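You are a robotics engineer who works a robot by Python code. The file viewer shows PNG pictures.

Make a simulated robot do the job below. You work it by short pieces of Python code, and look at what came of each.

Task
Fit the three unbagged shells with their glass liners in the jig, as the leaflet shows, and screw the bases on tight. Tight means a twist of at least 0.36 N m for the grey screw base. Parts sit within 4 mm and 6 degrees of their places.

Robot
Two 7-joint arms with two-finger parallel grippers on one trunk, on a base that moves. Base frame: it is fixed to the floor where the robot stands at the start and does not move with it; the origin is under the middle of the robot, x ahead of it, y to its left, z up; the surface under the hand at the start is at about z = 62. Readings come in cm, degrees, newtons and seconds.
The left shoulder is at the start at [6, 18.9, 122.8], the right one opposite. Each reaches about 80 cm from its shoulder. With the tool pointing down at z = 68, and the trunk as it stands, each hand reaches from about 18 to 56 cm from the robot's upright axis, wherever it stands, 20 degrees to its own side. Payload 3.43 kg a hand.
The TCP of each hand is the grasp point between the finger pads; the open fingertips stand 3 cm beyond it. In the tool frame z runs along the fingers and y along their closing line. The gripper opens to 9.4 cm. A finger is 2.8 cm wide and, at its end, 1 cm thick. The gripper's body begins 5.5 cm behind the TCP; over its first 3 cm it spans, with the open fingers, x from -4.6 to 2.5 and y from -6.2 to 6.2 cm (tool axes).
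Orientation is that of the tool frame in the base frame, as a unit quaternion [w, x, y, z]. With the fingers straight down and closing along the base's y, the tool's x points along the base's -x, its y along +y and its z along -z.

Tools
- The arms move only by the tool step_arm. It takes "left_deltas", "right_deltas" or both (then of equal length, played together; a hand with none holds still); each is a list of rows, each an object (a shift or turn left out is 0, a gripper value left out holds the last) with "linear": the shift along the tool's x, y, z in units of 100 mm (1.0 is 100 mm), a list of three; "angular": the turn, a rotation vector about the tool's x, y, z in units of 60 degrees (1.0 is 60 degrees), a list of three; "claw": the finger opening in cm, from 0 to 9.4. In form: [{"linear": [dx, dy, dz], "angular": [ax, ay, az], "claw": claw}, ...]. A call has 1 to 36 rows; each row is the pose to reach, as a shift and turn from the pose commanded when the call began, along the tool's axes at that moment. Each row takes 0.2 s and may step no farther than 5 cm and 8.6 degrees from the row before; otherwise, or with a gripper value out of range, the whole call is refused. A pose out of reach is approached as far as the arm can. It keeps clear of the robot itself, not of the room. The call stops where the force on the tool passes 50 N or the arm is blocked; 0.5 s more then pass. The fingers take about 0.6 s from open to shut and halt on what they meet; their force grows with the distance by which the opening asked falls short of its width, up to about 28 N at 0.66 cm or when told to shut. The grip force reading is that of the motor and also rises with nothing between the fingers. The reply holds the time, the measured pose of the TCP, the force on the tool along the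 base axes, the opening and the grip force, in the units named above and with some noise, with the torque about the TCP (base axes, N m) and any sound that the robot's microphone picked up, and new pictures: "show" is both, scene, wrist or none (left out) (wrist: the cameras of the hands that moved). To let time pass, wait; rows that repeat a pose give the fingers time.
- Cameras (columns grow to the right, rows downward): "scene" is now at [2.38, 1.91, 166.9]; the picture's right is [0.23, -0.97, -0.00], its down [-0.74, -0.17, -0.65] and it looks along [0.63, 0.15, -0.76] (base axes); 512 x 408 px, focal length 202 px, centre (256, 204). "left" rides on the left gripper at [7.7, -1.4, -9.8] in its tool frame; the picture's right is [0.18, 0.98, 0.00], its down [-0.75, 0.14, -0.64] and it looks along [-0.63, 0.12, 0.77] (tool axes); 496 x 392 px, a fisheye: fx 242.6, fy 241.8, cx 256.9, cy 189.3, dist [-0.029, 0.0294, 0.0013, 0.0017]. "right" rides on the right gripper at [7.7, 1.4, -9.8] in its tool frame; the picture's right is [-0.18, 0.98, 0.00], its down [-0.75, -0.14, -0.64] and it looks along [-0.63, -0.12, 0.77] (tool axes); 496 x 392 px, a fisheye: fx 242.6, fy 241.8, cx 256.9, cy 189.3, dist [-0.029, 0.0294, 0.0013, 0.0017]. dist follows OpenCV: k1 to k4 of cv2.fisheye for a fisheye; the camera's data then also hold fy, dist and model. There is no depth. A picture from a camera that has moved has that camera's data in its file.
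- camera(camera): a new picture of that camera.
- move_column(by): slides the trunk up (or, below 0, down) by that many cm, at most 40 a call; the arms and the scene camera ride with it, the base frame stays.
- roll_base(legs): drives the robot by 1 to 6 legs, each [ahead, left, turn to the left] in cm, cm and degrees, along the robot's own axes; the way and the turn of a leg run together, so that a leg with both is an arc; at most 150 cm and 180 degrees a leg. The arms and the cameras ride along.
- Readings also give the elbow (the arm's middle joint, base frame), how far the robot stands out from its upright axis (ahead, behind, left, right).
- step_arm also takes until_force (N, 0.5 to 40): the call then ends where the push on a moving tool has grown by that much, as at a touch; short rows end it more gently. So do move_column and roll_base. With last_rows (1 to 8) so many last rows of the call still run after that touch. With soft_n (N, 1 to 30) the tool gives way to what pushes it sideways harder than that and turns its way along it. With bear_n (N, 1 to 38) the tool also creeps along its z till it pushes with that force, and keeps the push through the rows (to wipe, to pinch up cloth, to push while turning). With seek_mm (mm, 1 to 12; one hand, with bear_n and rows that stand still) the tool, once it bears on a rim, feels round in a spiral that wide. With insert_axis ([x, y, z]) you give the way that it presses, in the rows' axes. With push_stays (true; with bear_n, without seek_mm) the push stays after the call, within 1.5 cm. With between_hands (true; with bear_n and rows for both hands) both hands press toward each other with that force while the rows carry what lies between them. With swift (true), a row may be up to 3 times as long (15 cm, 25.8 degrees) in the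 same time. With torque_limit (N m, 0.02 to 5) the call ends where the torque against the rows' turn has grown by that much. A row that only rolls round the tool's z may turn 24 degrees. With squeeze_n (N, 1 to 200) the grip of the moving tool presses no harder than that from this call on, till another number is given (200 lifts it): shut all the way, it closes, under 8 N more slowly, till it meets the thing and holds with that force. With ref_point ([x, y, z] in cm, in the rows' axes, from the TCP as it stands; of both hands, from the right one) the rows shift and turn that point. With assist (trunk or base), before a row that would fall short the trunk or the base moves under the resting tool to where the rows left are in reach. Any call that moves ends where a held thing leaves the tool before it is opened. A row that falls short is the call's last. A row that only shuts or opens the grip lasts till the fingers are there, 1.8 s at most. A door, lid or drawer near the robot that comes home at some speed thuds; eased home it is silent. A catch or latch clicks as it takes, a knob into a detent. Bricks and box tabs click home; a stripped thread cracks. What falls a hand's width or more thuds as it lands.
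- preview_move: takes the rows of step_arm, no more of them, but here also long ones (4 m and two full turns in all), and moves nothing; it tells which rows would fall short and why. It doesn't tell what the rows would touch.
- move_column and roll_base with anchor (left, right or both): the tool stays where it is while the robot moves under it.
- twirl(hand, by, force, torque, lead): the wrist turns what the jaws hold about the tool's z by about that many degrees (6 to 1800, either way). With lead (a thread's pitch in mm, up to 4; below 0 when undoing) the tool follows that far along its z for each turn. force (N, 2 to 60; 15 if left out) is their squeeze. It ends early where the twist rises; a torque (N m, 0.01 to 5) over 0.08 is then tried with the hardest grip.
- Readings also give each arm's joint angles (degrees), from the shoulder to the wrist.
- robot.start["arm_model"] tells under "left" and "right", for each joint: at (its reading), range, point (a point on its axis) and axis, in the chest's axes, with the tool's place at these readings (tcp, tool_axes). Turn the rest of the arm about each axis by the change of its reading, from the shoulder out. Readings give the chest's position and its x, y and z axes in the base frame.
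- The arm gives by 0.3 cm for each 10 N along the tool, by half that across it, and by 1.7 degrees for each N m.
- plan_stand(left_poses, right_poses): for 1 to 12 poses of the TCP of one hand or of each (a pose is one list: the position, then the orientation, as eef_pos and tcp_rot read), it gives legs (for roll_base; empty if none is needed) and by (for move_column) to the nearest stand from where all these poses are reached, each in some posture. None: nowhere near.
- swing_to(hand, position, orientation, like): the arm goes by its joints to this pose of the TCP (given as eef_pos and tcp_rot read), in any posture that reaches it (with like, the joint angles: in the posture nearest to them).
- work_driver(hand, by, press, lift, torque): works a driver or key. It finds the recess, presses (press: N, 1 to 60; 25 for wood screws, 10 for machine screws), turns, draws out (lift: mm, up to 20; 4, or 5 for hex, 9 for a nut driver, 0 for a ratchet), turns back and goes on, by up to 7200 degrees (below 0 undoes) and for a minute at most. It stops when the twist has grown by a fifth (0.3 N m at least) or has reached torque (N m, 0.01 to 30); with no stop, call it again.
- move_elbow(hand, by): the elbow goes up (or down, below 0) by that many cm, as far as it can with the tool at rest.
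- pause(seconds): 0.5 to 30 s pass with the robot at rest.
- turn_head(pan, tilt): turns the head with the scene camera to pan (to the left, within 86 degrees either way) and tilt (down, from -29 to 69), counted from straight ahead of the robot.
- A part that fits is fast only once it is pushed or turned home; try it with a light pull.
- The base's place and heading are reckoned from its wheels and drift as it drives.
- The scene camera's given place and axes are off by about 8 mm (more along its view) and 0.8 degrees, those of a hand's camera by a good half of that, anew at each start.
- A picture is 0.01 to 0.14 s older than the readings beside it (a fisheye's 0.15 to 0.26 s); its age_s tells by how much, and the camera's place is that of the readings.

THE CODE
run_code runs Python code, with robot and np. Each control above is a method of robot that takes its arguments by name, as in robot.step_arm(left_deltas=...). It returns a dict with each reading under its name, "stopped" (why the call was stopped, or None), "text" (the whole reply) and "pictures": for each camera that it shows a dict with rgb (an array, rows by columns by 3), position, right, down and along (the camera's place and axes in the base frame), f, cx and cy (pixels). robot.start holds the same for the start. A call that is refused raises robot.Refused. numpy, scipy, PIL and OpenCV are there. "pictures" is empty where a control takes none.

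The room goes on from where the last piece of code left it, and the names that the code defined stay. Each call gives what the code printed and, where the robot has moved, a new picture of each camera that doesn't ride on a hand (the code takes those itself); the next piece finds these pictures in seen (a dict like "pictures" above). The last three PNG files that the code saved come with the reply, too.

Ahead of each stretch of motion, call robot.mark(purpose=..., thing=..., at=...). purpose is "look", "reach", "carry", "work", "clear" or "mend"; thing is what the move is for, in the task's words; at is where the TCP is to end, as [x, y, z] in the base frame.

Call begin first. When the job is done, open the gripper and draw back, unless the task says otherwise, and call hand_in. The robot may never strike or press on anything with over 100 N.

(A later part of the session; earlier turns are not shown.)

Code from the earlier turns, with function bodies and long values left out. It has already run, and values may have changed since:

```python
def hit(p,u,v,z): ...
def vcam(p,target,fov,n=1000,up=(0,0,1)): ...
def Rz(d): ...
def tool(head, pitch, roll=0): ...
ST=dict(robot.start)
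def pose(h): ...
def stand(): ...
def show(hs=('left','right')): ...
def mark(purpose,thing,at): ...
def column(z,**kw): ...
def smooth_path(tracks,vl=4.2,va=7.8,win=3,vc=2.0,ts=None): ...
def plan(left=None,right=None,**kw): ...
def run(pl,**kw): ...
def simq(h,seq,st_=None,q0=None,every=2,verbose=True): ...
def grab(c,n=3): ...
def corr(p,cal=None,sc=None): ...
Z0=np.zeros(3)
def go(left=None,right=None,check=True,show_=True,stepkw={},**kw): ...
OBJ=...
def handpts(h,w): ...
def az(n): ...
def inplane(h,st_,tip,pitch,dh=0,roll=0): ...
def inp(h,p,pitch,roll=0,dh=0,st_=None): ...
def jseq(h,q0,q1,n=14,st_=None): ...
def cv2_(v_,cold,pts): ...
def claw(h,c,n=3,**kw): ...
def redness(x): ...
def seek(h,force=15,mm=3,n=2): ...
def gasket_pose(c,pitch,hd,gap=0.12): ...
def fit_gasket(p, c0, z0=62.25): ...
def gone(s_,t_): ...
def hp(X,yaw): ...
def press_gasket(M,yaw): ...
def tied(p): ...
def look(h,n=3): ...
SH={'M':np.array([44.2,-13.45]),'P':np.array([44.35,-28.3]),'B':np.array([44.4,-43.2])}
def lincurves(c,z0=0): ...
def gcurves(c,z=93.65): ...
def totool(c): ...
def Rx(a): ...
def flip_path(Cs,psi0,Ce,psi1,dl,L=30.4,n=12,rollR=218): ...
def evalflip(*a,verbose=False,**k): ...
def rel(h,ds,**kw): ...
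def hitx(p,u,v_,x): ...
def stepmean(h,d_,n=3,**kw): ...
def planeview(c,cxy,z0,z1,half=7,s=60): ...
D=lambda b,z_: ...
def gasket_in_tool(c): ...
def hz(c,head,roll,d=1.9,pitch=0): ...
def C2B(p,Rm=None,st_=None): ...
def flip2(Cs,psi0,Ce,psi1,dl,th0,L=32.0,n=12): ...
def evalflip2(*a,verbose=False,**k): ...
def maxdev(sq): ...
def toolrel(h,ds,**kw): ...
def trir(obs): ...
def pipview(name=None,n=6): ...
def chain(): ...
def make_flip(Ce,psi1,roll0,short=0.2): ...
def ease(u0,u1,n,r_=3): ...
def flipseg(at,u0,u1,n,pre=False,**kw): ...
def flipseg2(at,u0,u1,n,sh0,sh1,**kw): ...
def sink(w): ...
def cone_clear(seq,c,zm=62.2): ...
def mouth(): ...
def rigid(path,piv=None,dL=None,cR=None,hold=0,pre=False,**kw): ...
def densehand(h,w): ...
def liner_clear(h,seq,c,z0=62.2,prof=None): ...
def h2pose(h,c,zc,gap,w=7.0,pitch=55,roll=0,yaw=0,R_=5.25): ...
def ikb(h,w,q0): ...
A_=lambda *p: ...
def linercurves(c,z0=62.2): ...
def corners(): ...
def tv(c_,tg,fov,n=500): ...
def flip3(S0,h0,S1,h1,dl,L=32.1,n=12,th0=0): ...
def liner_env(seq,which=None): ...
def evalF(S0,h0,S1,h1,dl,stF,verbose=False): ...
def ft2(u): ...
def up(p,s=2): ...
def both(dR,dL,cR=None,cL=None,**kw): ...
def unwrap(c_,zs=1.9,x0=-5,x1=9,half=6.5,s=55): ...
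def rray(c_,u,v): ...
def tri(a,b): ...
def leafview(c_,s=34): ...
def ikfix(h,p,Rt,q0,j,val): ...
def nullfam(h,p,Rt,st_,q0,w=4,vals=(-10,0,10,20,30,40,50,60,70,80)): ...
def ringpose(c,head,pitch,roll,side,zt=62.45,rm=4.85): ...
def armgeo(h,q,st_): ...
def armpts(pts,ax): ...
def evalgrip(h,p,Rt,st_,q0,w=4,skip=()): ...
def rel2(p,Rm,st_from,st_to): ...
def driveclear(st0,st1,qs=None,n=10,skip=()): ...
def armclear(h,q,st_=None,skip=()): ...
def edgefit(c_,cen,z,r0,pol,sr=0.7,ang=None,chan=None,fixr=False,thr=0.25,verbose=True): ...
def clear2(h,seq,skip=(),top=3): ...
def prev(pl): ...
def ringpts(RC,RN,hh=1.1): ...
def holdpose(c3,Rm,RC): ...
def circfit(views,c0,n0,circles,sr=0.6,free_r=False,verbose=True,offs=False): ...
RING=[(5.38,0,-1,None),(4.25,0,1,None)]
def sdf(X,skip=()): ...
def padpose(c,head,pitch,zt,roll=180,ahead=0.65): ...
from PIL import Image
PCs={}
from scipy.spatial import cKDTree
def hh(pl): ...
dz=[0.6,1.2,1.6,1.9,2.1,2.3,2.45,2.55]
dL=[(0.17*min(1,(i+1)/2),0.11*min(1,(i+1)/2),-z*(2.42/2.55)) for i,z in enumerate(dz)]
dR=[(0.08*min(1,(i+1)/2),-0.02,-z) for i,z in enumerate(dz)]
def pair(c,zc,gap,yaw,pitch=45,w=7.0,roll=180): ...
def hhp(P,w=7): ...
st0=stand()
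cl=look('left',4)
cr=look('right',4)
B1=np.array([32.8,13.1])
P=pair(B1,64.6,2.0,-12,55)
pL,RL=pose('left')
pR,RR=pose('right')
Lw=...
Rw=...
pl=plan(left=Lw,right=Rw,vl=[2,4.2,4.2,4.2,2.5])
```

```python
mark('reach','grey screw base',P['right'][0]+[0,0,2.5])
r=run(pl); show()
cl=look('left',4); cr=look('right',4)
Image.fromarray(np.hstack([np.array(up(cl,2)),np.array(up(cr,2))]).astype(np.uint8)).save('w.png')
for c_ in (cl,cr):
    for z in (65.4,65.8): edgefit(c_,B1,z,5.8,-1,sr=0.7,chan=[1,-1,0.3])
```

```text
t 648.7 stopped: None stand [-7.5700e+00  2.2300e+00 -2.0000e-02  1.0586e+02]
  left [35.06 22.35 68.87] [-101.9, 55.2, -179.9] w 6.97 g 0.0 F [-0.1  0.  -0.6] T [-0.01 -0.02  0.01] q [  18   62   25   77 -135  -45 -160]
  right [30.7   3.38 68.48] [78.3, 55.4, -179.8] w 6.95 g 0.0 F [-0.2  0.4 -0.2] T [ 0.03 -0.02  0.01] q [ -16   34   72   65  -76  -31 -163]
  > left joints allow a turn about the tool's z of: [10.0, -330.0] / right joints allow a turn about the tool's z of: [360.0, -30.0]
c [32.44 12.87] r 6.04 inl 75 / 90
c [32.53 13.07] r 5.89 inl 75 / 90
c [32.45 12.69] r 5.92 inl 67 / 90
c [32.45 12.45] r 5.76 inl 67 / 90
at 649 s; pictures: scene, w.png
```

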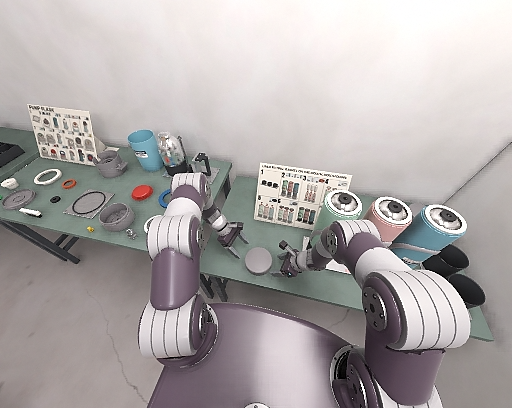

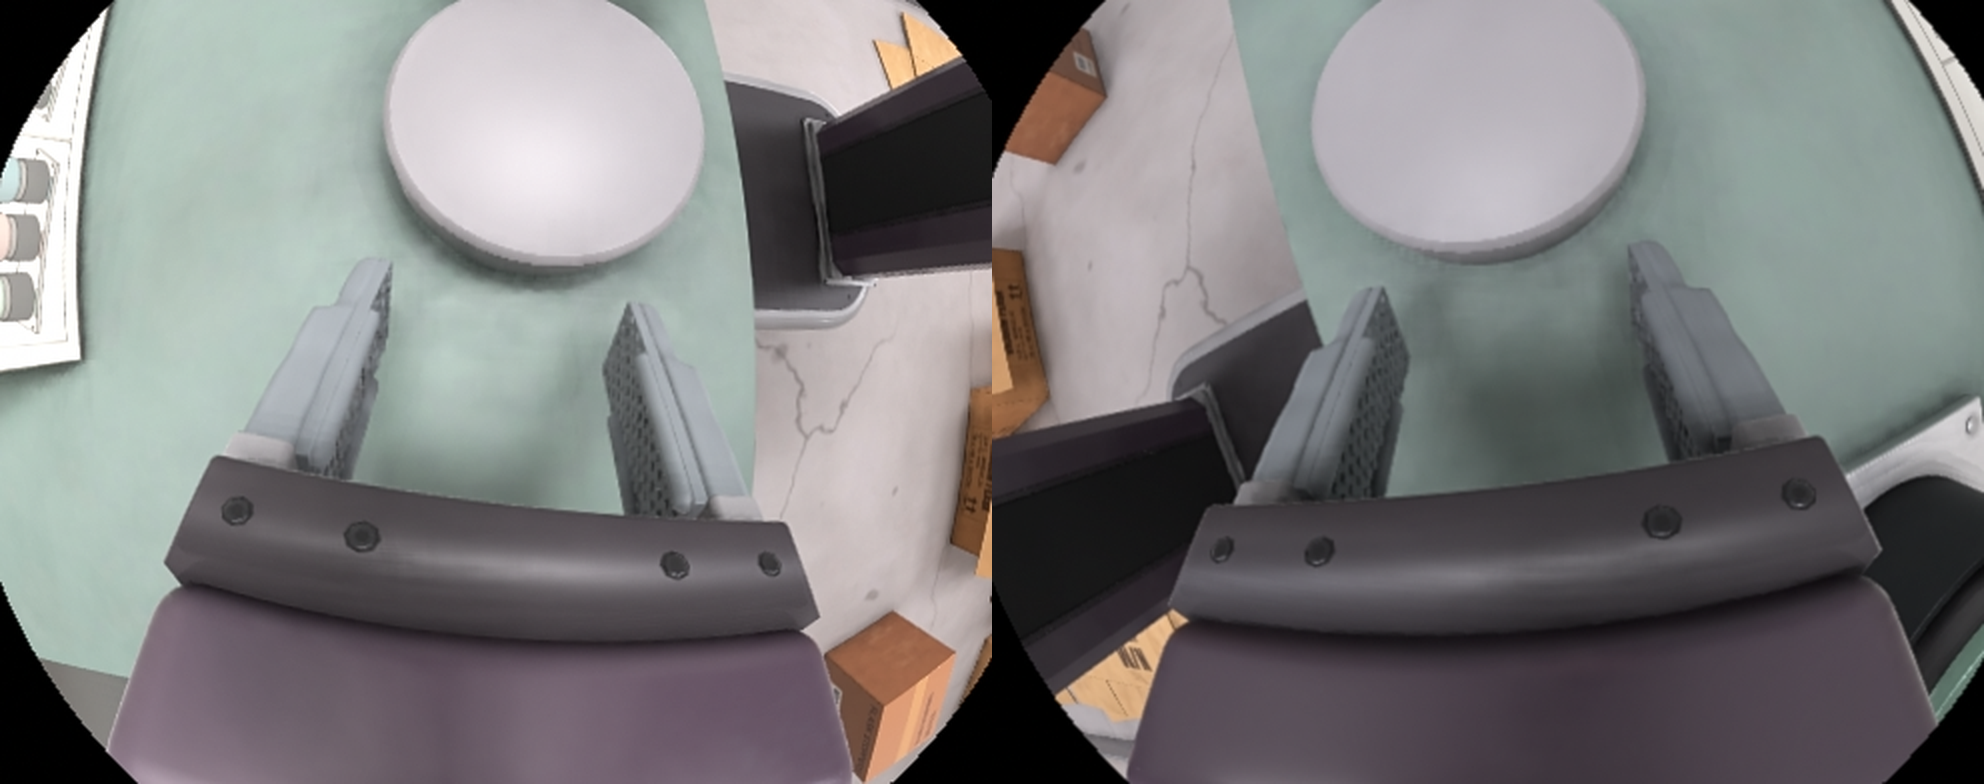

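```python
def pair(c,zc,gap,yaw,pitch=45,w=7.0,roll=180,R_=6.03):
    return {h:h2pose(h,c,zc,gap,w=w,pitch=pitch,roll=roll,yaw=yaw,R_=R_) for h in('left','right')}
B1=np.array([32.45,12.8])
Pa=pair(B1,64.9,1.0,-12,55); Pb=pair(B1,64.35,0.3,-12,55)
mark('reach','grey screw base',Pb['right'][0])
r=go(left=[Pa['left'],Pb['left']],right=[Pa['right'],Pb['right']],vl=[1.5,0.6],stepkw=dict(until_force=4))
print(Pb['left'][0],Pb['right'][0])
cl=look('left',3); cr=look('right',3)
Image.fromarray(np.hstack([np.array(up(cl,2)),np.array(up(cr,2))]).astype(np.uint8)).save('w.png')
```

```text
t 651.0 stopped: None stand [-7.5700e+00  2.2400e+00 -2.0000e-02  1.0586e+02]
  left [34.03 20.74 66.01] [-101.9, 54.7, -179.8] w 6.97 g 0.0 F [-0.2 -0.   0.2] T [ 0.03 -0.01  0.04] q [  16   65   27   75 -131  -43 -163]
  right [31.    4.98 66.11] [77.7, 54.8, 179.6] w 6.95 g 0.0 F [-0.8 -0.5  0.2] T [ 0.01 -0.01  0.04] q [ -18   40   72   58  -73  -31 -164]
  > left joints allow a turn about the tool's z of: [10.0, -340.0] / right joints allow a turn about the tool's z of: [360.0, -30.0]
[34.12095917 20.66124481 66.03312794] [30.77904083  4.93875519 66.03312794]
at 651 s; pictures: scene, w.png
```

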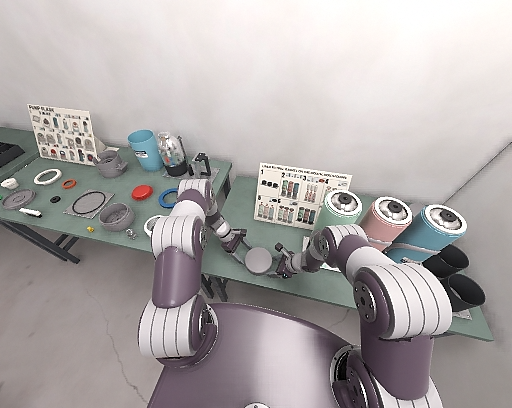

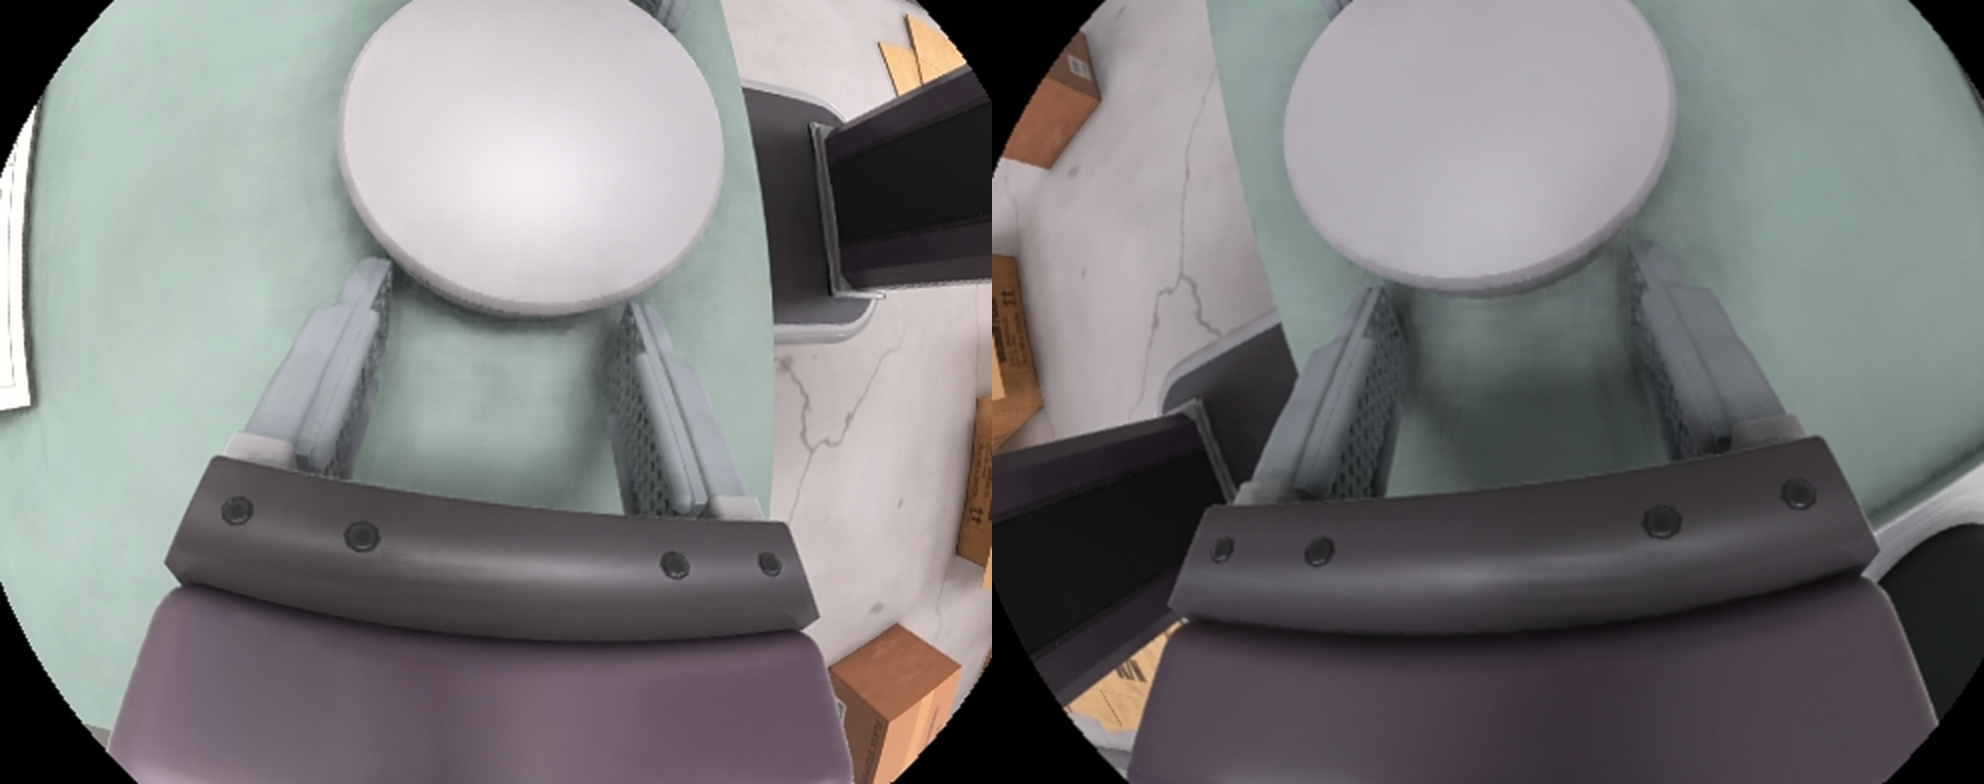

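```python
mark('carry','grey screw base',pose('right')[0]+[0,0,3])
ds=[(0,0,0)]*5+[(0,0,0.3),(0,0,1.0),(0,0,2.0),(0,0,2.7),(0,0,3.0)]
r=both(ds,ds,bear_n=12,between_hands=True)
print(r['text'][:900]); print(corners())
cl=look('left',3); cr=look('right',3)
Image.fromarray(np.hstack([np.array(up(cl,2)),np.array(up(cr,2))]).astype(np.uint8)).save('w.png')
for c_ in (cl,cr):
    for z in (68.2,68.6): edgefit(c_,B1,z,5.9,-1,sr=0.7,chan=[1,-1,0.3])
```

```text
t 653.5 stopped: None stand [-7.5700e+00  2.2400e+00 -2.0000e-02  1.0586e+02]
  left [34.14 20.41 69.12] [-101.4, 55.4, -179.0] w 7.03 g 2.1 F [ 1.7 12.9  0.3] T [ 0.23 -0.05 -0.08] q [  16   59   28   80 -131  -42 -163]
  right [31.    5.37 69.1 ] [77.6, 55.4, 179.6] w 7.06 g 2.4 F [ -2.  -13.7  -0.3] T [-0.26  0.04 -0.01] q [ -20   33   71   64  -75  -30 -161]
  > left joints allow a turn about the tool's z of: [10.0, -330.0] / right joints allow a turn about the tool's z of: [360.0, -30.0]
clock: 653.5
left_eef_pos: [26.41, 31.55, 69.12]
left_tcp_rot: [0.191, 0.721, -0.626, 0.228]
left_wrist_force: [-2.9, 12.7, 0.3]
left_torque: [0.23, 0.03, -0.08]
left_width: 7.03
left_grasp_force: 2.1
left_joint angles: [15.6, 59.0, 27.6, 79.6, -131.3, -42.4, -162.7]
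left_elbow: [16.51, 37.18, 111.53]
right_eef_pos: [28.72, 16.36, 69.1]
right_tcp_rot: [-0.224, 0.624, 0.723, 0.196]
right_wrist_force: [2.9, -13.5, -0.3]
right_torque: [-0.26, -0.05, -0.01]
right_width: 7.06
right_grasp_force: 2.4
right_joint angles: [-19.5, 33.1, 71.2, 64.4, -74.6, -30.0, -161.0]
right_elbow: [23.63, -0.86, 111.83]
left joints allow a turn about the tool's z of: [10.0, -330.0]
right joints allow a turn about the tool's z of: [360.0, -30.0]
trunk travel left (down, up): [-63.1, 35.9]
robot x, y, heading: [-6.98, -0.35, 20.4]
stands out: [49.4, 25.2, 35.7, 27.2]
chest position: [-6.33, -0.05, 105.86]
chest ax
{'right': array([31.59726993,  8.12533097, 67.3981384 ]), 'left': array([33.56420368, 17.65916161, 67.4172297 ])}
c [32.44 12.79] r 6.1 inl 67 / 90
c [32.51 12.97] r 5.92 inl 65 / 90
c [32.73 12.9 ] r 6.06 inl 63 / 90
c [32.72 12.68] r 5.86 inl 63 / 90
at 653 s; pictures: scene, w.png
```

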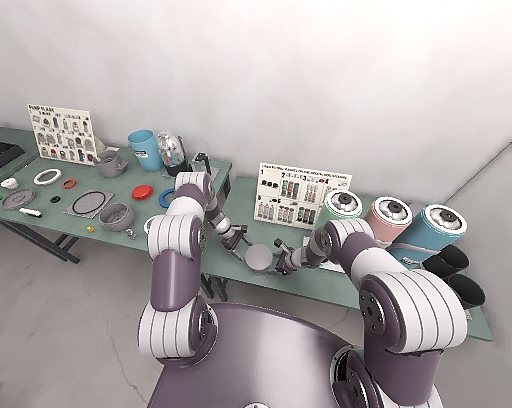

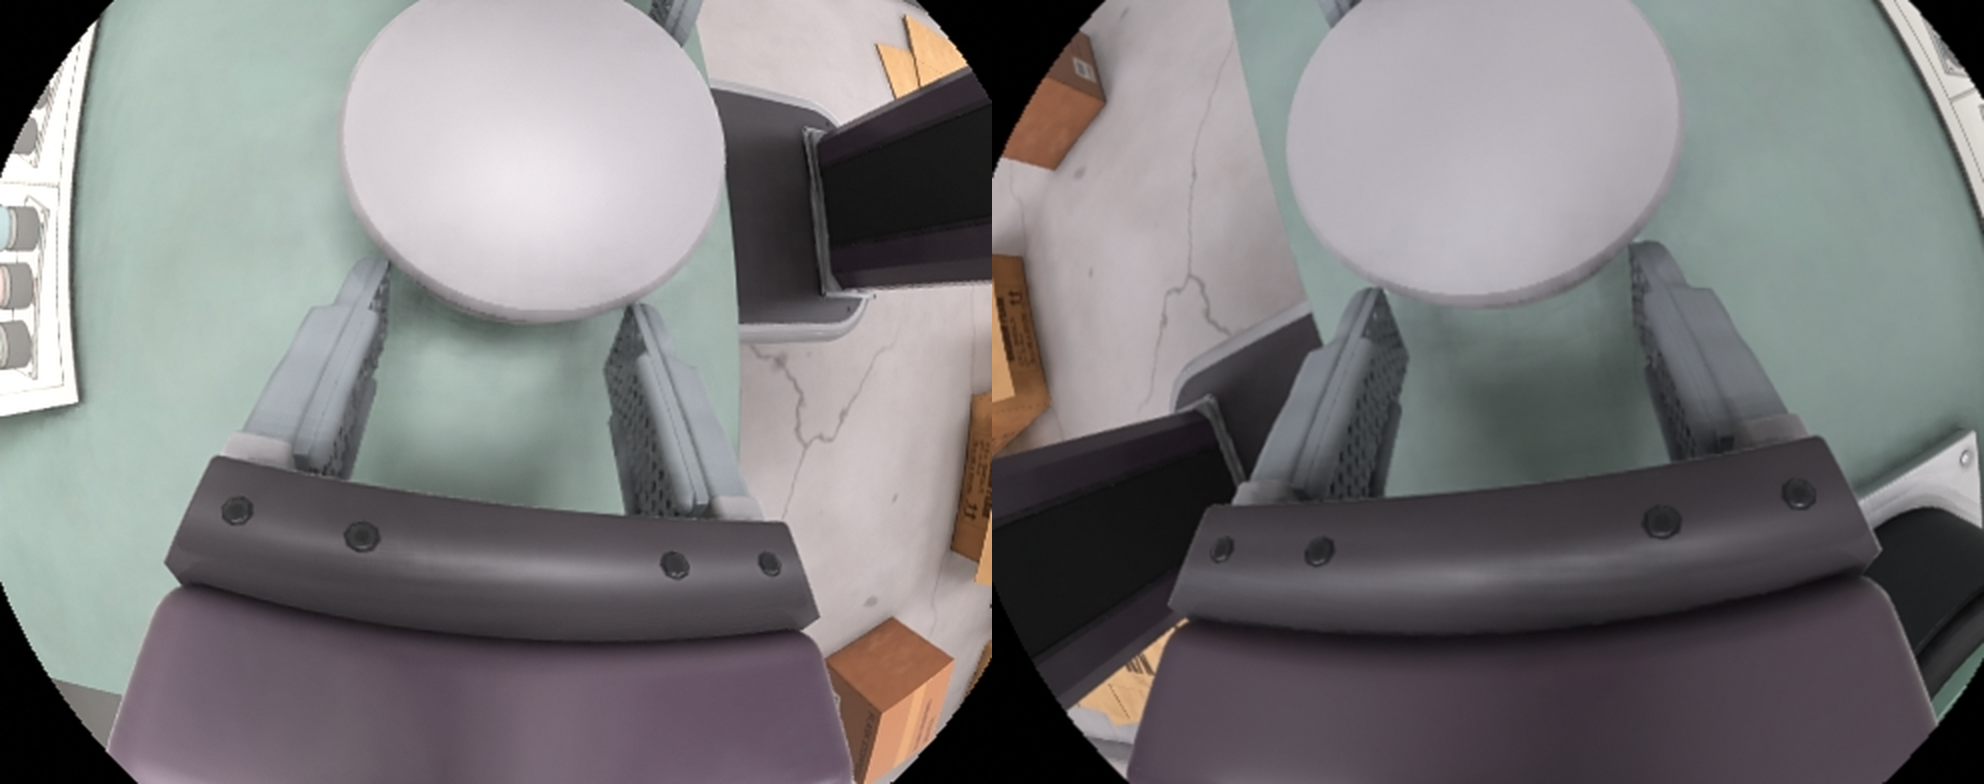

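```python
def mid(): 
    c=corners(); return (c['left']+c['right'])/2
def carrypl(ws,vl=3.0,yaws=None,m0=None,P0=None):
    """waypoints of the middle of the two contacts (with yaw change), both hands rigidly"""
    m0=mid() if m0 is None else m0; P0={h:pose(h) for h in('left','right')} if P0 is None else P0
    tr={'m':[(m0,np.eye(3),None)]+[(np.array(w,float),Rz(0 if yaws is None else yaws[i]),None) for i,w in enumerate(ws)]}
    sp=smooth_path(tr,vl=vl,va=4)['m']
    return {h:[(p+M_@(P0[h][0]-m0),M_@P0[h][1],None) for p,M_,_ in sp] for h in P0},sp
m0=mid(); print(m0)
up_=18
P0={h:(pose(h)[0]+[0,0,up_],pose(h)[1]) for h in('left','right')}
pl,sp=carrypl([(34,10,97),(37,3,106),(43,-11,106.5),(44.0,-13.25,104.6)],vl=[3,3,3,1.2],m0=m0+[0,0,up_],P0=P0)
st1=list(stand()); st1[3]+=up_
for h in pl:
    res=simq(h,pl[h],st_=st1,every=4)
    print(min(min(float(d.min()) for d in sdf(handpts(h,7)@R_.T+p,('base1',)).values()) for p,R_,_ in pl[h]), min(armclear(h,r_[0],st1)[0] for r_ in res))
```

```text
[32.5807368  12.89224629 67.40768405]
0 [34. 20. 88.] [  16   58   29   79 -132  -43 -162] 0.0 elb [ 27.  29. 130.] wr [ 37.  32. 105.]
4 [35. 18. 97.] [  12   41   31   85 -135  -48 -152] 0.0 elb [ 24.  26. 137.] wr [ 38.  29. 114.]
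8 [ 38.  11. 106.] [   2   32   26   87 -137  -54 -137] 0.0 elb [ 22.  22. 143.] wr [ 40.  23. 123.]
12 [ 42.   1. 108.] [ -10   40   19   76 -136  -55 -121] 0.0 elb [ 23.  17. 141.] wr [ 45.  13. 125.]
16 [ 45.  -5. 107.] [ -17   50   14   63 -137  -57 -111] 0.0 elb [ 25.  13. 138.] wr [ 48.   6. 124.]
18 [ 46.  -6. 106.] [ -17   52   15   61 -137  -57 -111] 0.0 elb [ 25.  13. 137.] wr [ 48.   6. 123.]
4.623286043583153 (23.7, 'mint')
0 [31.  5. 88.] [ -19   31   73   63  -77  -30 -158] 0.0 elb [ 20.  -9. 130.] wr [ 29.  -6. 105.]
4 [32.  3. 97.] [ -14   14   68   78  -94  -31 -144] 0.0 elb [ 18. -12. 138.] wr [ 30.  -9. 114.]
8 [ 35.  -4. 106.] [  -3   11   48   93 -116  -37 -131] 0.0 elb [ 16. -16. 145.] wr [ 32. -15. 123.]
12 [ 39. -14. 108.] [  12   21   34   89 -130  -48 -129] 0.0 elb [ 19. -21. 145.] wr [ 37. -25. 125.]
16 [ 42. -20. 107.] [  20   32   28   80 -136  -54 -129] 0.0 elb [ 21. -25. 142.] wr [ 40. -32. 124.]
18 [ 42. -21. 106.] [  20   34   27   79 -136  -54 -129] 0.0 elb [ 21. -25. 142.] wr [ 40. -32. 123.]
3.7307569180123856 (8.5, 'mint')
at 653 s; pictures: none, as the robot has not moved
```

```python
mark('carry','grey screw base',pl['right'][-1][0])
r=column(stand()[3]+18); show()
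assert abs(ST['left_wrist_force'][1])>6
pl,sp=carrypl([(34,10,97),(37,3,106),(43,-11,106.5),(44.0,-13.25,104.6)],vl=[3,3,3,1.2])
prev(pl)
r=run(pl,bear_n=12,between_hands=True); show()
print(corners(),mid())
cl=look('left',4); cr=look('right',4)
Image.fromarray(np.hstack([np.array(up(cl,2)),np.array(up(cr,2))]).astype(np.uint8)).save('w.png')
```

```text
t 656.3 stopped: None stand [-7.6200e+00  2.4200e+00 -2.0000e-02  1.2348e+02]
  left [34.17 20.45 87.09] [-101.6, 55.3, -179.4] w 7.07 g 1.8 F [ 1.  12.1  0.2] T [ 0.22  0.   -0.03] q [  16   59   26   81 -131  -42 -163]
  right [30.91  5.31 87.04] [77.6, 55.4, 179.8] w 7.07 g 3.1 F [ -1.2 -10.7  -0.6] T [-0.2  -0.01 -0.04] q [ -19   33   70   66  -74  -30 -162]
19 every row is in reach
t 660.7 stopped: None stand [-7.5400e+00  2.1000e+00 -2.0000e-02  1.2354e+02]
  left [ 44.88  -8.5  106.18] [-102.4, 55.1, 179.8] w 6.97 g 0.1 F [-0.3  0.1  0.2] T [-0.01 -0.04 -0.03] q [ -20   55    7   66 -136  -56 -108]
  right [ 43.13 -18.29 106.04] [77.8, 54.8, 179.5] w 6.99 g 0.1 F [ 0.4 -1.  -0.1] T [-0.02 -0.03 -0.01] q [  17   31   31   77 -135  -54 -128]
  > left joints allow a turn about the tool's z of: [60.0, -280.0] / right joints allow a turn about the tool's z of: [300.0, -50.0] / heard: thud, thud
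{'right': array([ 43.71561498, -15.5218719 , 104.36831187]), 'left': array([ 44.27676395, -11.25728924, 104.49234829])} [ 43.99618946 -13.38958057 104.43033008]
at 661 s; pictures: scene, w.png
```

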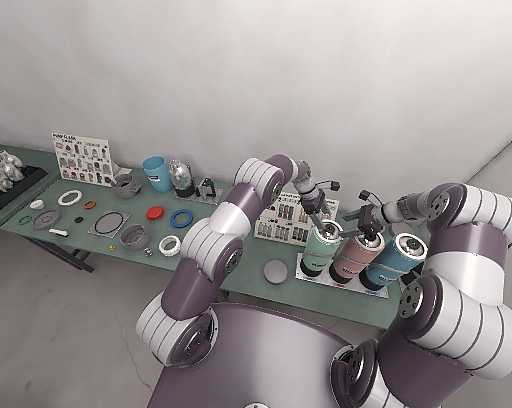

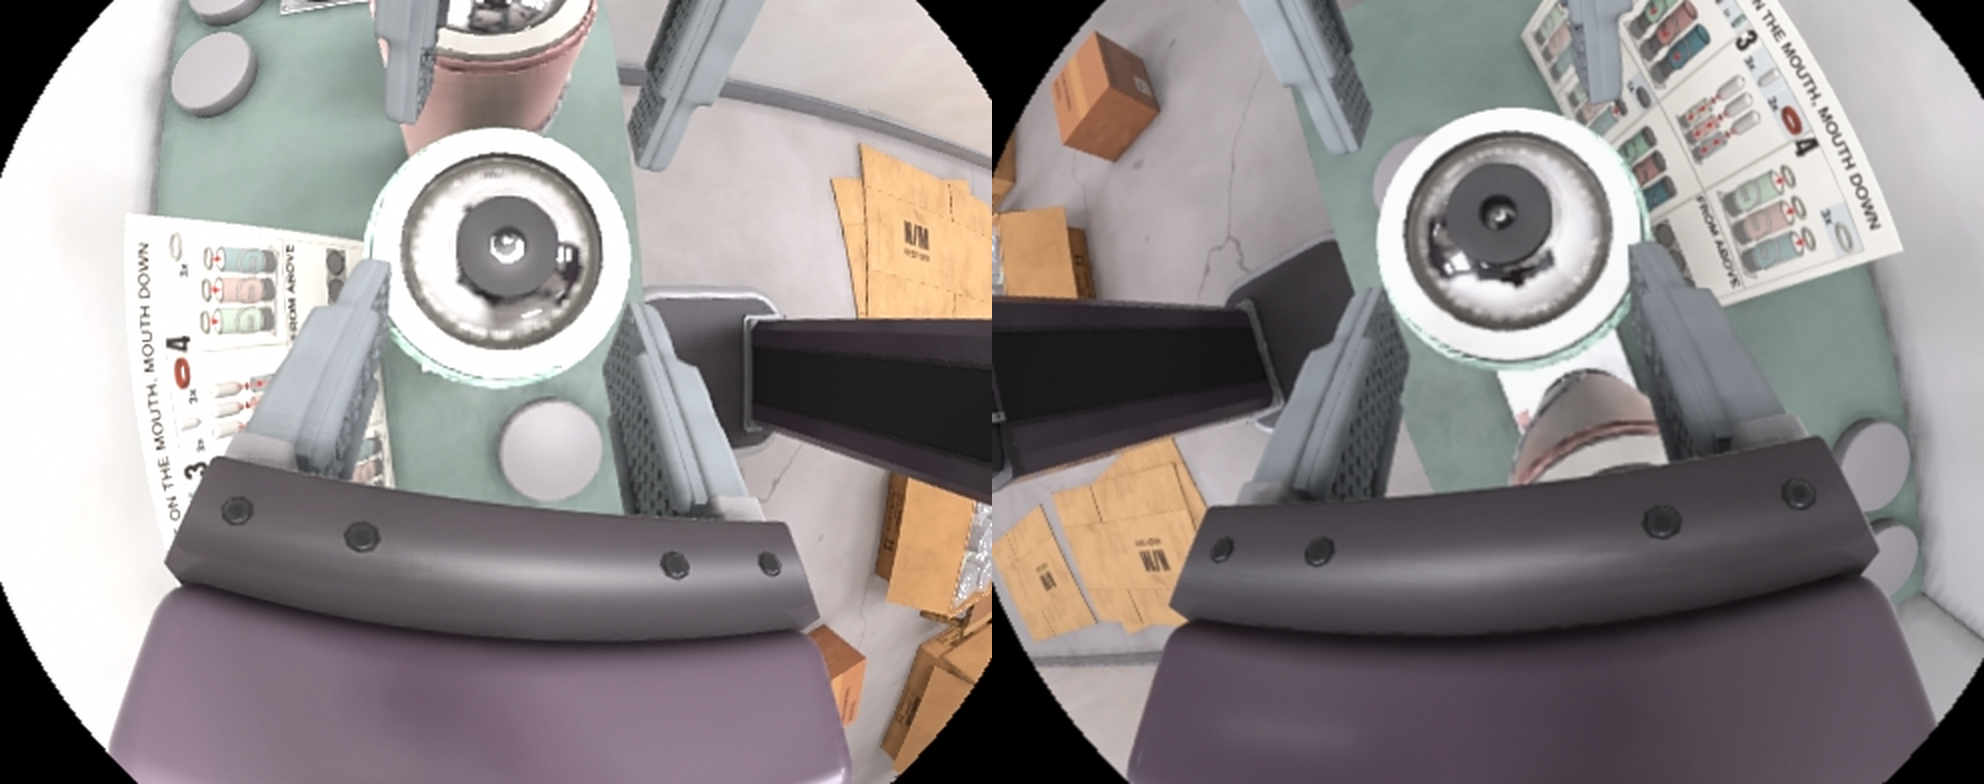

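```python
sc=corr(grab('scene',6),sc=Z0)
p1=hit(cl,551/2,449/2,65.3); print(p1)
a,r_=edgefit(cl,p1,65.3,6.0,-1,sr=1.2,chan=[1,-1,0.3])
a2,r2=edgefit(sc,a,65.3,6.0,-1,sr=1.2,chan=[1,-1,0.3])
v1=vcam(cl,np.r_[a,64],30,n=600); v2=vcam(sc,np.r_[a,64],16,n=600)
Image.fromarray(np.hstack([v1['rgb'],v2['rgb']]).astype(np.uint8)).save('w.png')
```

```text
[36.21866999  4.07337751 65.3       ]
c [36.2   4.36] r 6.01 inl 54 / 90
c [36.14  4.8 ] r 5.99 inl 56 / 90
at 661 s; pictures: w.png
```

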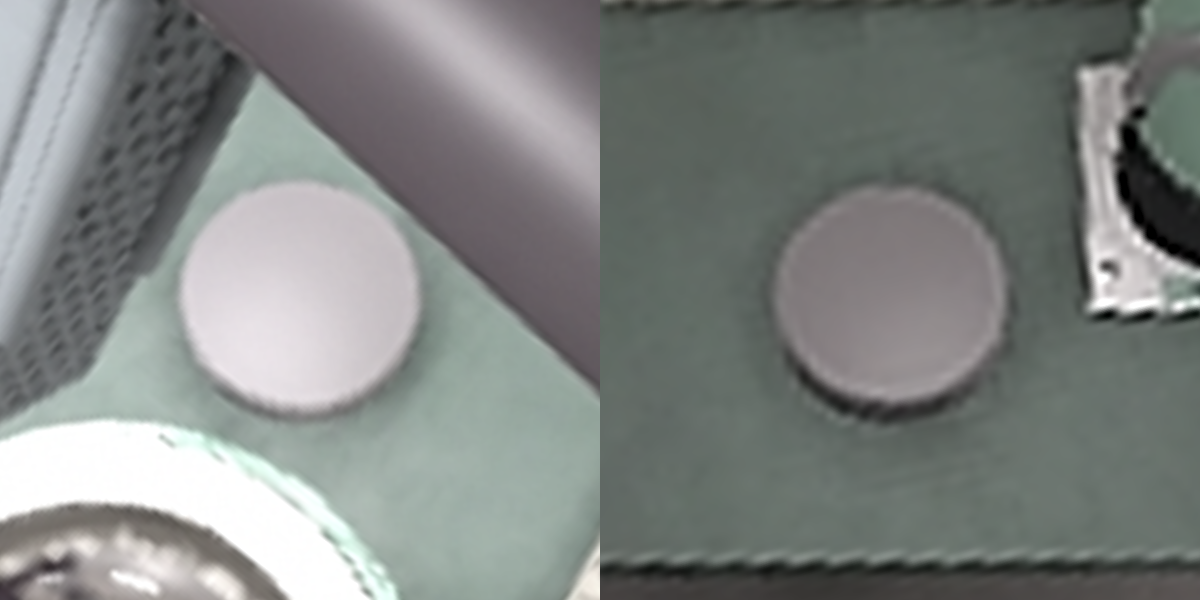

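```python
B1=np.array([36.2,4.5]); OBJ['base1']=(36.2,4.5,6.05,62.2,65.4)
st0=stand(); qn={h:np.array(ST[h+'_joint angles'],float) for h in('left','right')}
qs={'left':np.array([16,59,26,81,-131,-42,-163.]),'right':np.array([-19,33,70,66,-74,-30,-162.])}
for st_ in ((st0[0],st0[1],0,100),(st0[0],st0[1],-15,100),(-4,12,-20,100)):
  for yaw in (-20,-28,-36):
    for pitch in (55,62):
        P=pair(B1,64.2,0.3,yaw,pitch)
        out=[]
        for h in P:
            e=evalgrip(h,*P[h],st_,qs[h],w=7,skip=('base1',)); out.append((e[0],e[1],e[2]) if e else None)
        print(np.round(st_),yaw,pitch,hhp(P),out)
```

```text
[ -8.   2.   0. 100.] -20 55 9.4 [(array([   3,   60,   26,   68, -136,  -50, -148]), (10.2, 'leafback'), (16.4, 'table')), (array([  -5,   23,   78,   64,  -87,  -31, -154]), (0.2, 'mintH'), (3.4, 'mintH'))]
[ -8.   2.   0. 100.] -20 62 5.9 [(array([   0,   57,   25,   74, -139,  -42, -145]), (10.9, 'leafback'), (18.0, 'base1')), (array([  -9,   23,   74,   67,  -94,  -24, -144]), (0.2, 'mintH'), (2.7, 'mintH'))]
[ -8.   2.   0. 100.] -28 55 9.4 [(array([   1,   65,   22,   63, -143,  -56, -148]), (8.8, 'leafback'), (14.6, 'leafback')), (array([  -8,   19,   83,   67,  -71,  -30, -161]), (2.0, 'mintH'), (5.9, 'mintH'))]
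[ -8.   2.   0. 100.] -28 62 5.9 [(array([  -1,   61,   21,   69, -145,  -48, -145]), (9.6, 'leafback'), (16.4, 'leafback')), (array([ -11,   17,   81,   67,  -81,  -22, -147]), (2.0, 'mintH'), (5.0, 'mintH'))]
[ -8.   2.   0. 100.] -36 55 9.4 [(array([  -1,   70,   18,   56, -148,  -62, -147]), (7.7, 'leafback'), (12.6, 'leafback')), (array([ -11,   17,   83,   72,  -52,  -30, -169]), (3.6, 'mintH'), (8.3, 'mintH'))]
[ -8.   2.   0. 100.] -36 62 5.9 [(array([  -3,   65,   19,   63, -151,  -53, -145]), (8.5, 'leafback'), (14.6, 'leafback')), (array([ -15,   13,   85,   68,  -65,  -19, -153]), (3.6, 'mintH'), (7.3, 'mintH'))]
[ -8.   2. -15. 100.] -20 55 9.4 [(array([  21,   51,   37,   74, -134,  -46, -157]), (10.2, 'leafback'), (16.4, 'table')), (array([ -21,   33,   69,   57,  -97,  -31, -141]), (0.2, 'mintH'), (3.4, 'mintH'))]
[ -8.   2. -15. 100.] -20 62 5.9 [(array([  18,   48,   36,   79, -135,  -38, -154]), (10.9, 'leafback'), (18.0, 'base1')), (array([ -24,   34,   61,   64, -105,  -25, -132]), (0.2, 'mintH'), (2.7, 'mintH'))]
[ -8.   2. -15. 100.] -28 55 9.4 [(array([  19,   56,   30,   72, -141,  -50, -156]), (8.8, 'leafback'), (14.6, 'leafback')), (array([ -23,   27,   76,   57,  -84,  -28, -145]), (2.0, 'mintH'), (5.9, 'mintH'))]
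[ -8.   2. -15. 100.] -28 62 5.9 [(array([  17,   53,   29,   78, -142,  -41, -153]), (9.6, 'leafback'), (16.4, 'leafback')), (array([ -26,   28,   69,   62,  -94,  -21, -133]), (2.0, 'mintH'), (5.0, 'mintH'))]
[ -8.   2. -15. 100.] -36 55 9.4 [(array([  17,   61,   25,   69, -146,  -54, -155]), (7.7, 'leafback'), (12.6, 'leafback')), (array([ -26,   22,   82,   59,  -68,  -25, -151]), (3.6, 'mintH'), (8.3, 'mintH'))]
[ -8.   2. -15. 100.] -36 62 5.9 [(array([  15,   57,   24,   75, -148,  -46, -153]), (8.5, 'leafback'), (14.6, 'leafback')), (array([ -29,   23,   76,   61,  -83,  -18, -135]), (3.6, 'mintH'), (7.3, 'mintH'))]
[ -4  12 -20 100] -20 55 9.4 [(array([  12,   37,   57,   71, -120,  -40, -158]), (10.2, 'leafback'), (16.4, 'table')), (array([ -10,   31,   69,   61, -106,  -36, -148]), (0.2, 'mintH'), (3.4, 'mintH'))]
[ -4  12 -20 100] -20 62 5.9 [(array([   9,   35,   55,   76, -122,  -33, -154]), (10.9, 'leafback'), (18.0, 'base1')), (array([ -13,   31,   64,   67, -111,  -29, -141]), (0.2, 'mintH'), (2.7, 'mintH'))]
[ -4  12 -20 100] -28 55 9.4 [(array([  11,   45,   46,   73, -127,  -43, -157]), (8.8, 'leafback'), (14.6, 'leafback')), (array([ -11,   26,   76,   63,  -94,  -33, -152]), (2.0, 'mintH'), (5.9, 'mintH'))]
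[ -4  12 -20 100] -28 62 5.9 [(array([   8,   42,   44,   78, -129,  -35, -153]), (9.6, 'leafback'), (16.4, 'leafback')), (array([ -15,   25,   71,   67, -100,  -26, -143]), (2.0, 'mintH'), (5.0, 'mintH'))]
[ -4  12 -20 100] -36 55 9.4 [(array([  10,   52,   36,   73, -134,  -46, -156]), (7.7, 'leafback'), (12.6, 'leafback')), (array([ -13,   21,   81,   66,  -80,  -31, -158]), (3.6, 'mintH'), (8.3, 'mintH'))]
[ -4  12 -20 100] -36 62 5.9 [(array([   7,   48,   35,   79, -135,  -38, -153]), (8.5, 'leafback'), (14.6, 'leafback')), (array([ -17,   20,   78,   68,  -88,  -23, -146]), (3.6, 'mintH'), (7.3, 'mintH'))]
at 661 s; pictures: none, as the robot has not moved
```

```python
dzc=stand()[3]-100.0
Pg=pair(B1,64.2+2.5+dzc,1.6,-33,57)
pL,RL=pose('left'); pR,RR=pose('right')
Lw=[((43.5,0,107.5),tool(-108,55,180)),(Pg['left'][0]+[0,-1,9],tool(-120,57,180)),Pg['left']]
Rw=[((37,-14,107.5),tool(70,55,180)),(Pg['right'][0]+[-1,-1,10],tool(60,57,180)),Pg['right']]
pl=plan(left=Lw,right=Rw,vl=4.0)
for h in pl: clear2(h,pl[h],skip=('table',))
hh(pl); prev(pl)
for h in pl:
    q=simq(h,pl[h],verbose=False)[-1][0]
    m=[]
    for d_ in np.linspace(0,dzc,8):
        st_=(st0[0],st0[1],st0[2],st0[3]-d_); p=Pg[h][0]-[0,0,d_]
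        m.append((round(min(float(d.min()) for d in sdf(handpts(h,7)@Pg[h][1].T+p).values()),1),armclear(h,q,st_)[0][0]))
    print(h,m)
```

```text
left clear [(4.0, 'hand', 'pipM', 0), (4.1, 'hand', 'mint', 0), (4.6, 'hand', 'domeM', 0)] arm [(22.6, 'arm', 'mint', 0)] ikerr 0.0 margin 15 q [   1   63   21   60 -149  -60 -146]
right clear [(2.5, 'hand', 'pipM', 3), (2.7, 'hand', 'mint', 5), (3.8, 'hand', 'domeM', 4)] arm [(12.6, 'arm', 'mint', 11)] ikerr 0.0 margin 10 q [  -9   10   82   77  -64  -27 -162]
hand-hand 3.7 at 0 end 11.0
12 every row is in reach
left [(14.3, 25.6), (13.9, 24.0), (13.9, 22.4), (13.7, 20.8), (10.5, 19.2), (7.4, 17.6), (4.6, 16.0), (1.9, 14.4)]
right [(4.3, 12.6), (4.3, 10.8), (4.0, 9.5), (3.1, 9.1), (3.0, 9.1), (3.0, 8.9), (3.0, 7.9), (1.9, 7.8)]
at 661 s; pictures: scene
```

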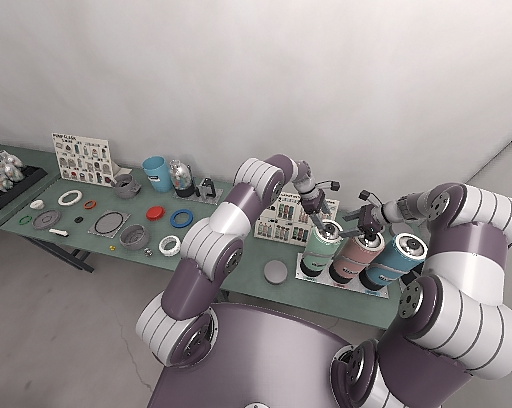

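```python
mark('mend','grey screw base',Pg['right'][0]-[0,0,dzc])
r=run(pl); show()
zc=mid()[2]; print(zc)
r=column(stand()[3]-(zc-66.7)); show()
cl=look('left',4); cr=look('right',4)
Image.fromarray(np.hstack([np.array(up(cl,2)),np.array(up(cr,2))]).astype(np.uint8)).save('w.png')
for c_ in (cl,cr):
    for z in (65.0,65.3,65.6): edgefit(c_,B1,z,5.9,-1,sr=0.8,chan=[1,-1,0.3])
```

```text
t 663.5 stopped: None stand [-7.5200e+00  2.1500e+00 -2.0000e-02  1.2353e+02]
  left [41.2  12.31 92.04] [-122.0, 56.9, -179.0] w 6.97 g 0.0 F [-0.5 -0.   0.3] T [ 0.03  0.01 -0.03] q [   1   64   16   65 -148  -59 -147]
  right [31.   -3.21 92.06] [57.0, 57.1, 180.0] w 6.99 g 0.0 F [-0.2 -0.3  0.3] T [-0.01  0.    0.04] q [  -9    9   83   76  -65  -27 -161]
  > left joints allow a turn about the tool's z of: [20.0, -320.0] / right joints allow a turn about the tool's z of: [360.0, -20.0]
90.26870481090812
t 667.0 stopped: None stand [-7.6900e+00  2.1500e+00 -2.0000e-02  1.0061e+02]
  left [41.28 12.3  68.6 ] [-122.3, 56.9, -179.3] w 6.97 g 0.1 F [ 0.4 -0.5  0. ] T [ 0.02 -0.02 -0.02] q [   1   65   16   64 -148  -59 -147]
  right [31.06 -3.13 68.6 ] [57.1, 56.9, 179.9] w 6.99 g 0.1 F [-0.3  0.1  0.2] T [ 0.01 -0.01 -0.01] q [  -9   10   84   75  -65  -27 -161]
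c [36.01  4.42] r 6.21 inl 68 / 90
c [36.12  4.53] r 6.09 inl 70 / 90
c [36.22  4.64] r 5.98 inl 68 / 90
c [36.38  4.78] r 6.16 inl 67 / 90
c [36.31  4.63] r 6.04 inl 67 / 90
c [36.24  4.48] r 5.92 inl 67 / 90
at 667 s; pictures: scene, w.png
```

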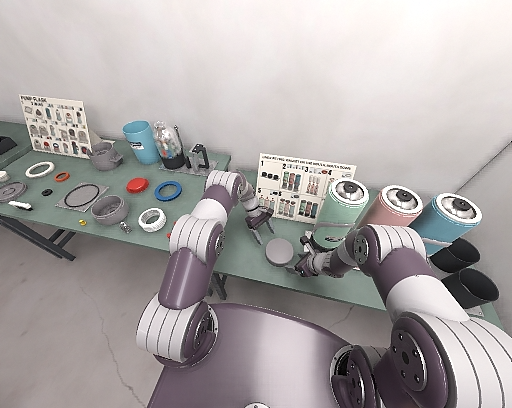

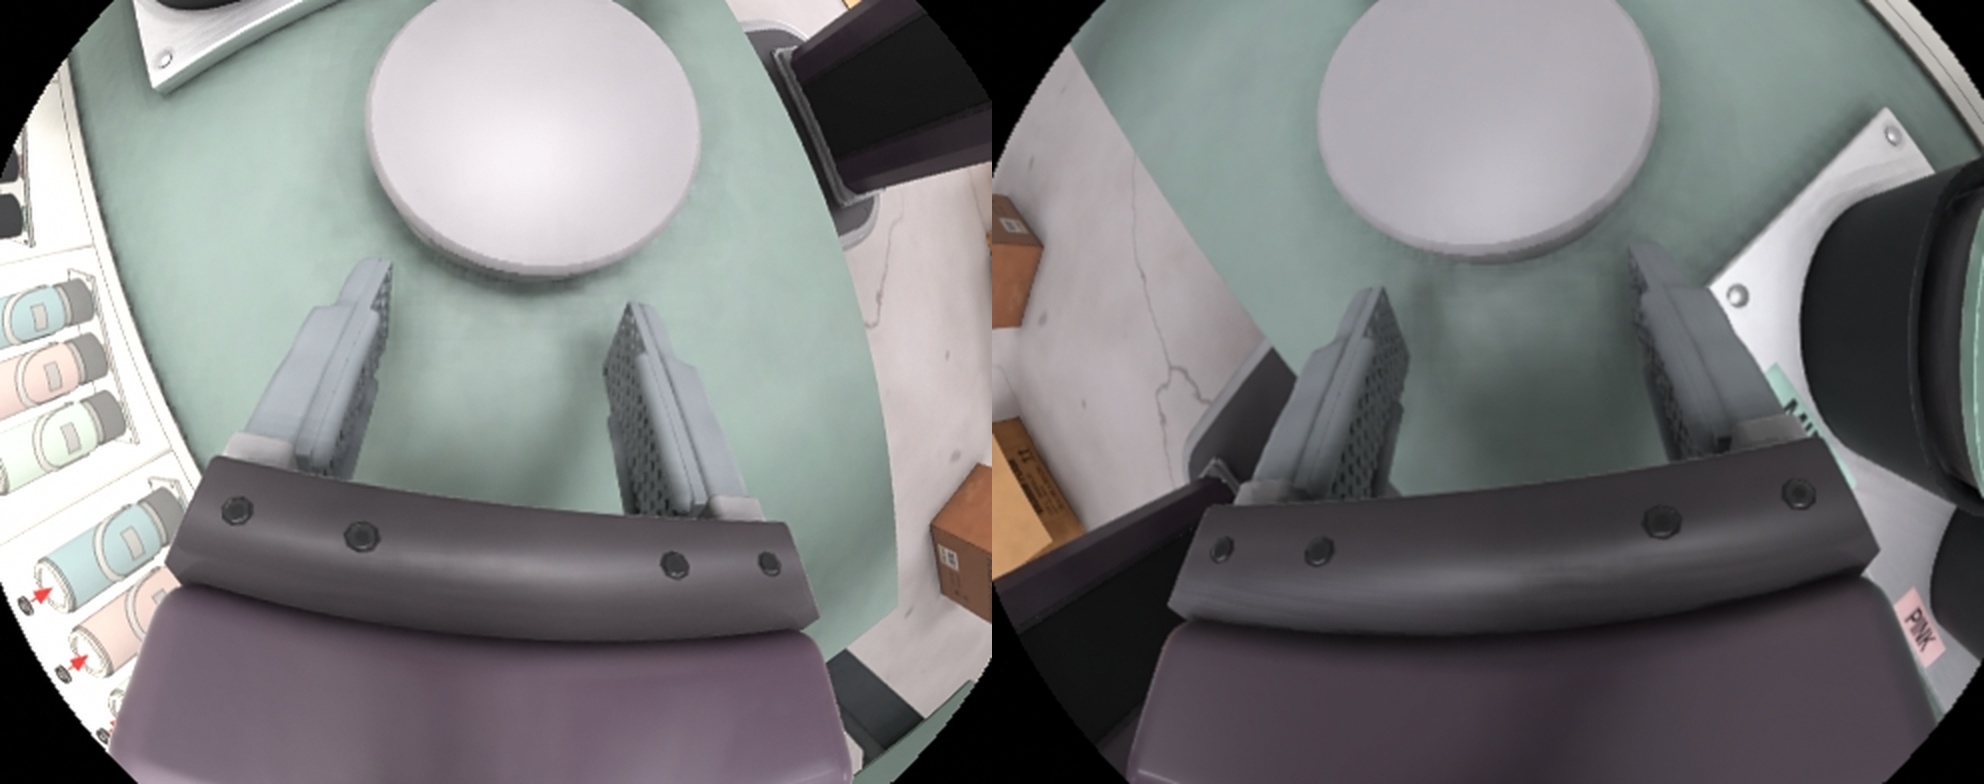

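```python
B1=np.array([36.22,4.58])
Pa=pair(B1,64.8,0.9,-33,57); Pb=pair(B1,64.15,0.25,-33,57)
mark('mend','grey screw base',Pb['right'][0])
r=go(left=[Pa['left'],Pb['left']],right=[Pa['right'],Pb['right']],vl=[1.5,0.6],stepkw=dict(until_force=4))
assert r['stopped'] is None
r=both([(0,0,0)]*5,[(0,0,0)]*5,bear_n=18,between_hands=True)
print(corners())
cl=look('left',3); cr=look('right',3)
Image.fromarray(np.hstack([np.array(up(cl,2)),np.array(up(cr,2))]).astype(np.uint8)).save('w.png')
```

```text
t 668.8 stopped: None stand [-7.6600e+00  2.1500e+00 -2.0000e-02  1.0062e+02]
  left [40.38 11.3  65.9 ] [-123.2, 56.8, 179.9] w 6.97 g 0.0 F [ 0.1 -0.5 -0.6] T [ 0.01  0.03 -0.04] q [   0   68   17   62 -146  -56 -148]
  right [32.05 -2.09 65.92] [56.9, 57.2, -179.7] w 6.99 g 0.0 F [-0.8  0.3  0. ] T [-0.02  0.02 -0.02] q [ -11   17   86   67  -62  -26 -162]
  > left joints allow a turn about the tool's z of: [20.0, -320.0] / right joints allow a turn about the tool's z of: [360.0, -20.0]
t 669.9 stopped: None stand [-7.6700e+00  2.1500e+00 -2.0000e-02  1.0062e+02]
  left [40.34 10.91 65.96] [-122.8, 57.7, -179.6] w 7.08 g 3.1 F [ 8.8 15.  -0.3] T [ 0.25 -0.18 -0.05] q [  -1   67   18   63 -146  -55 -147]
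  right [31.97 -1.83 65.62] [57.0, 58.1, -179.5] w 7.07 g 2.1 F [ -8.6 -13.4   1. ] T [-0.21  0.14  0.  ] q [ -12   17   85   67  -62  -25 -161]
  > left joints allow a turn about the tool's z of: [20.0, -320.0] / right joints allow a turn about the tool's z of: [360.0, -20.0]
{'right': array([33.46522541,  0.45751436, 63.78836429]), 'left': array([38.8503074 ,  8.60670973, 64.14484548])}
at 670 s; pictures: scene, w.png
```

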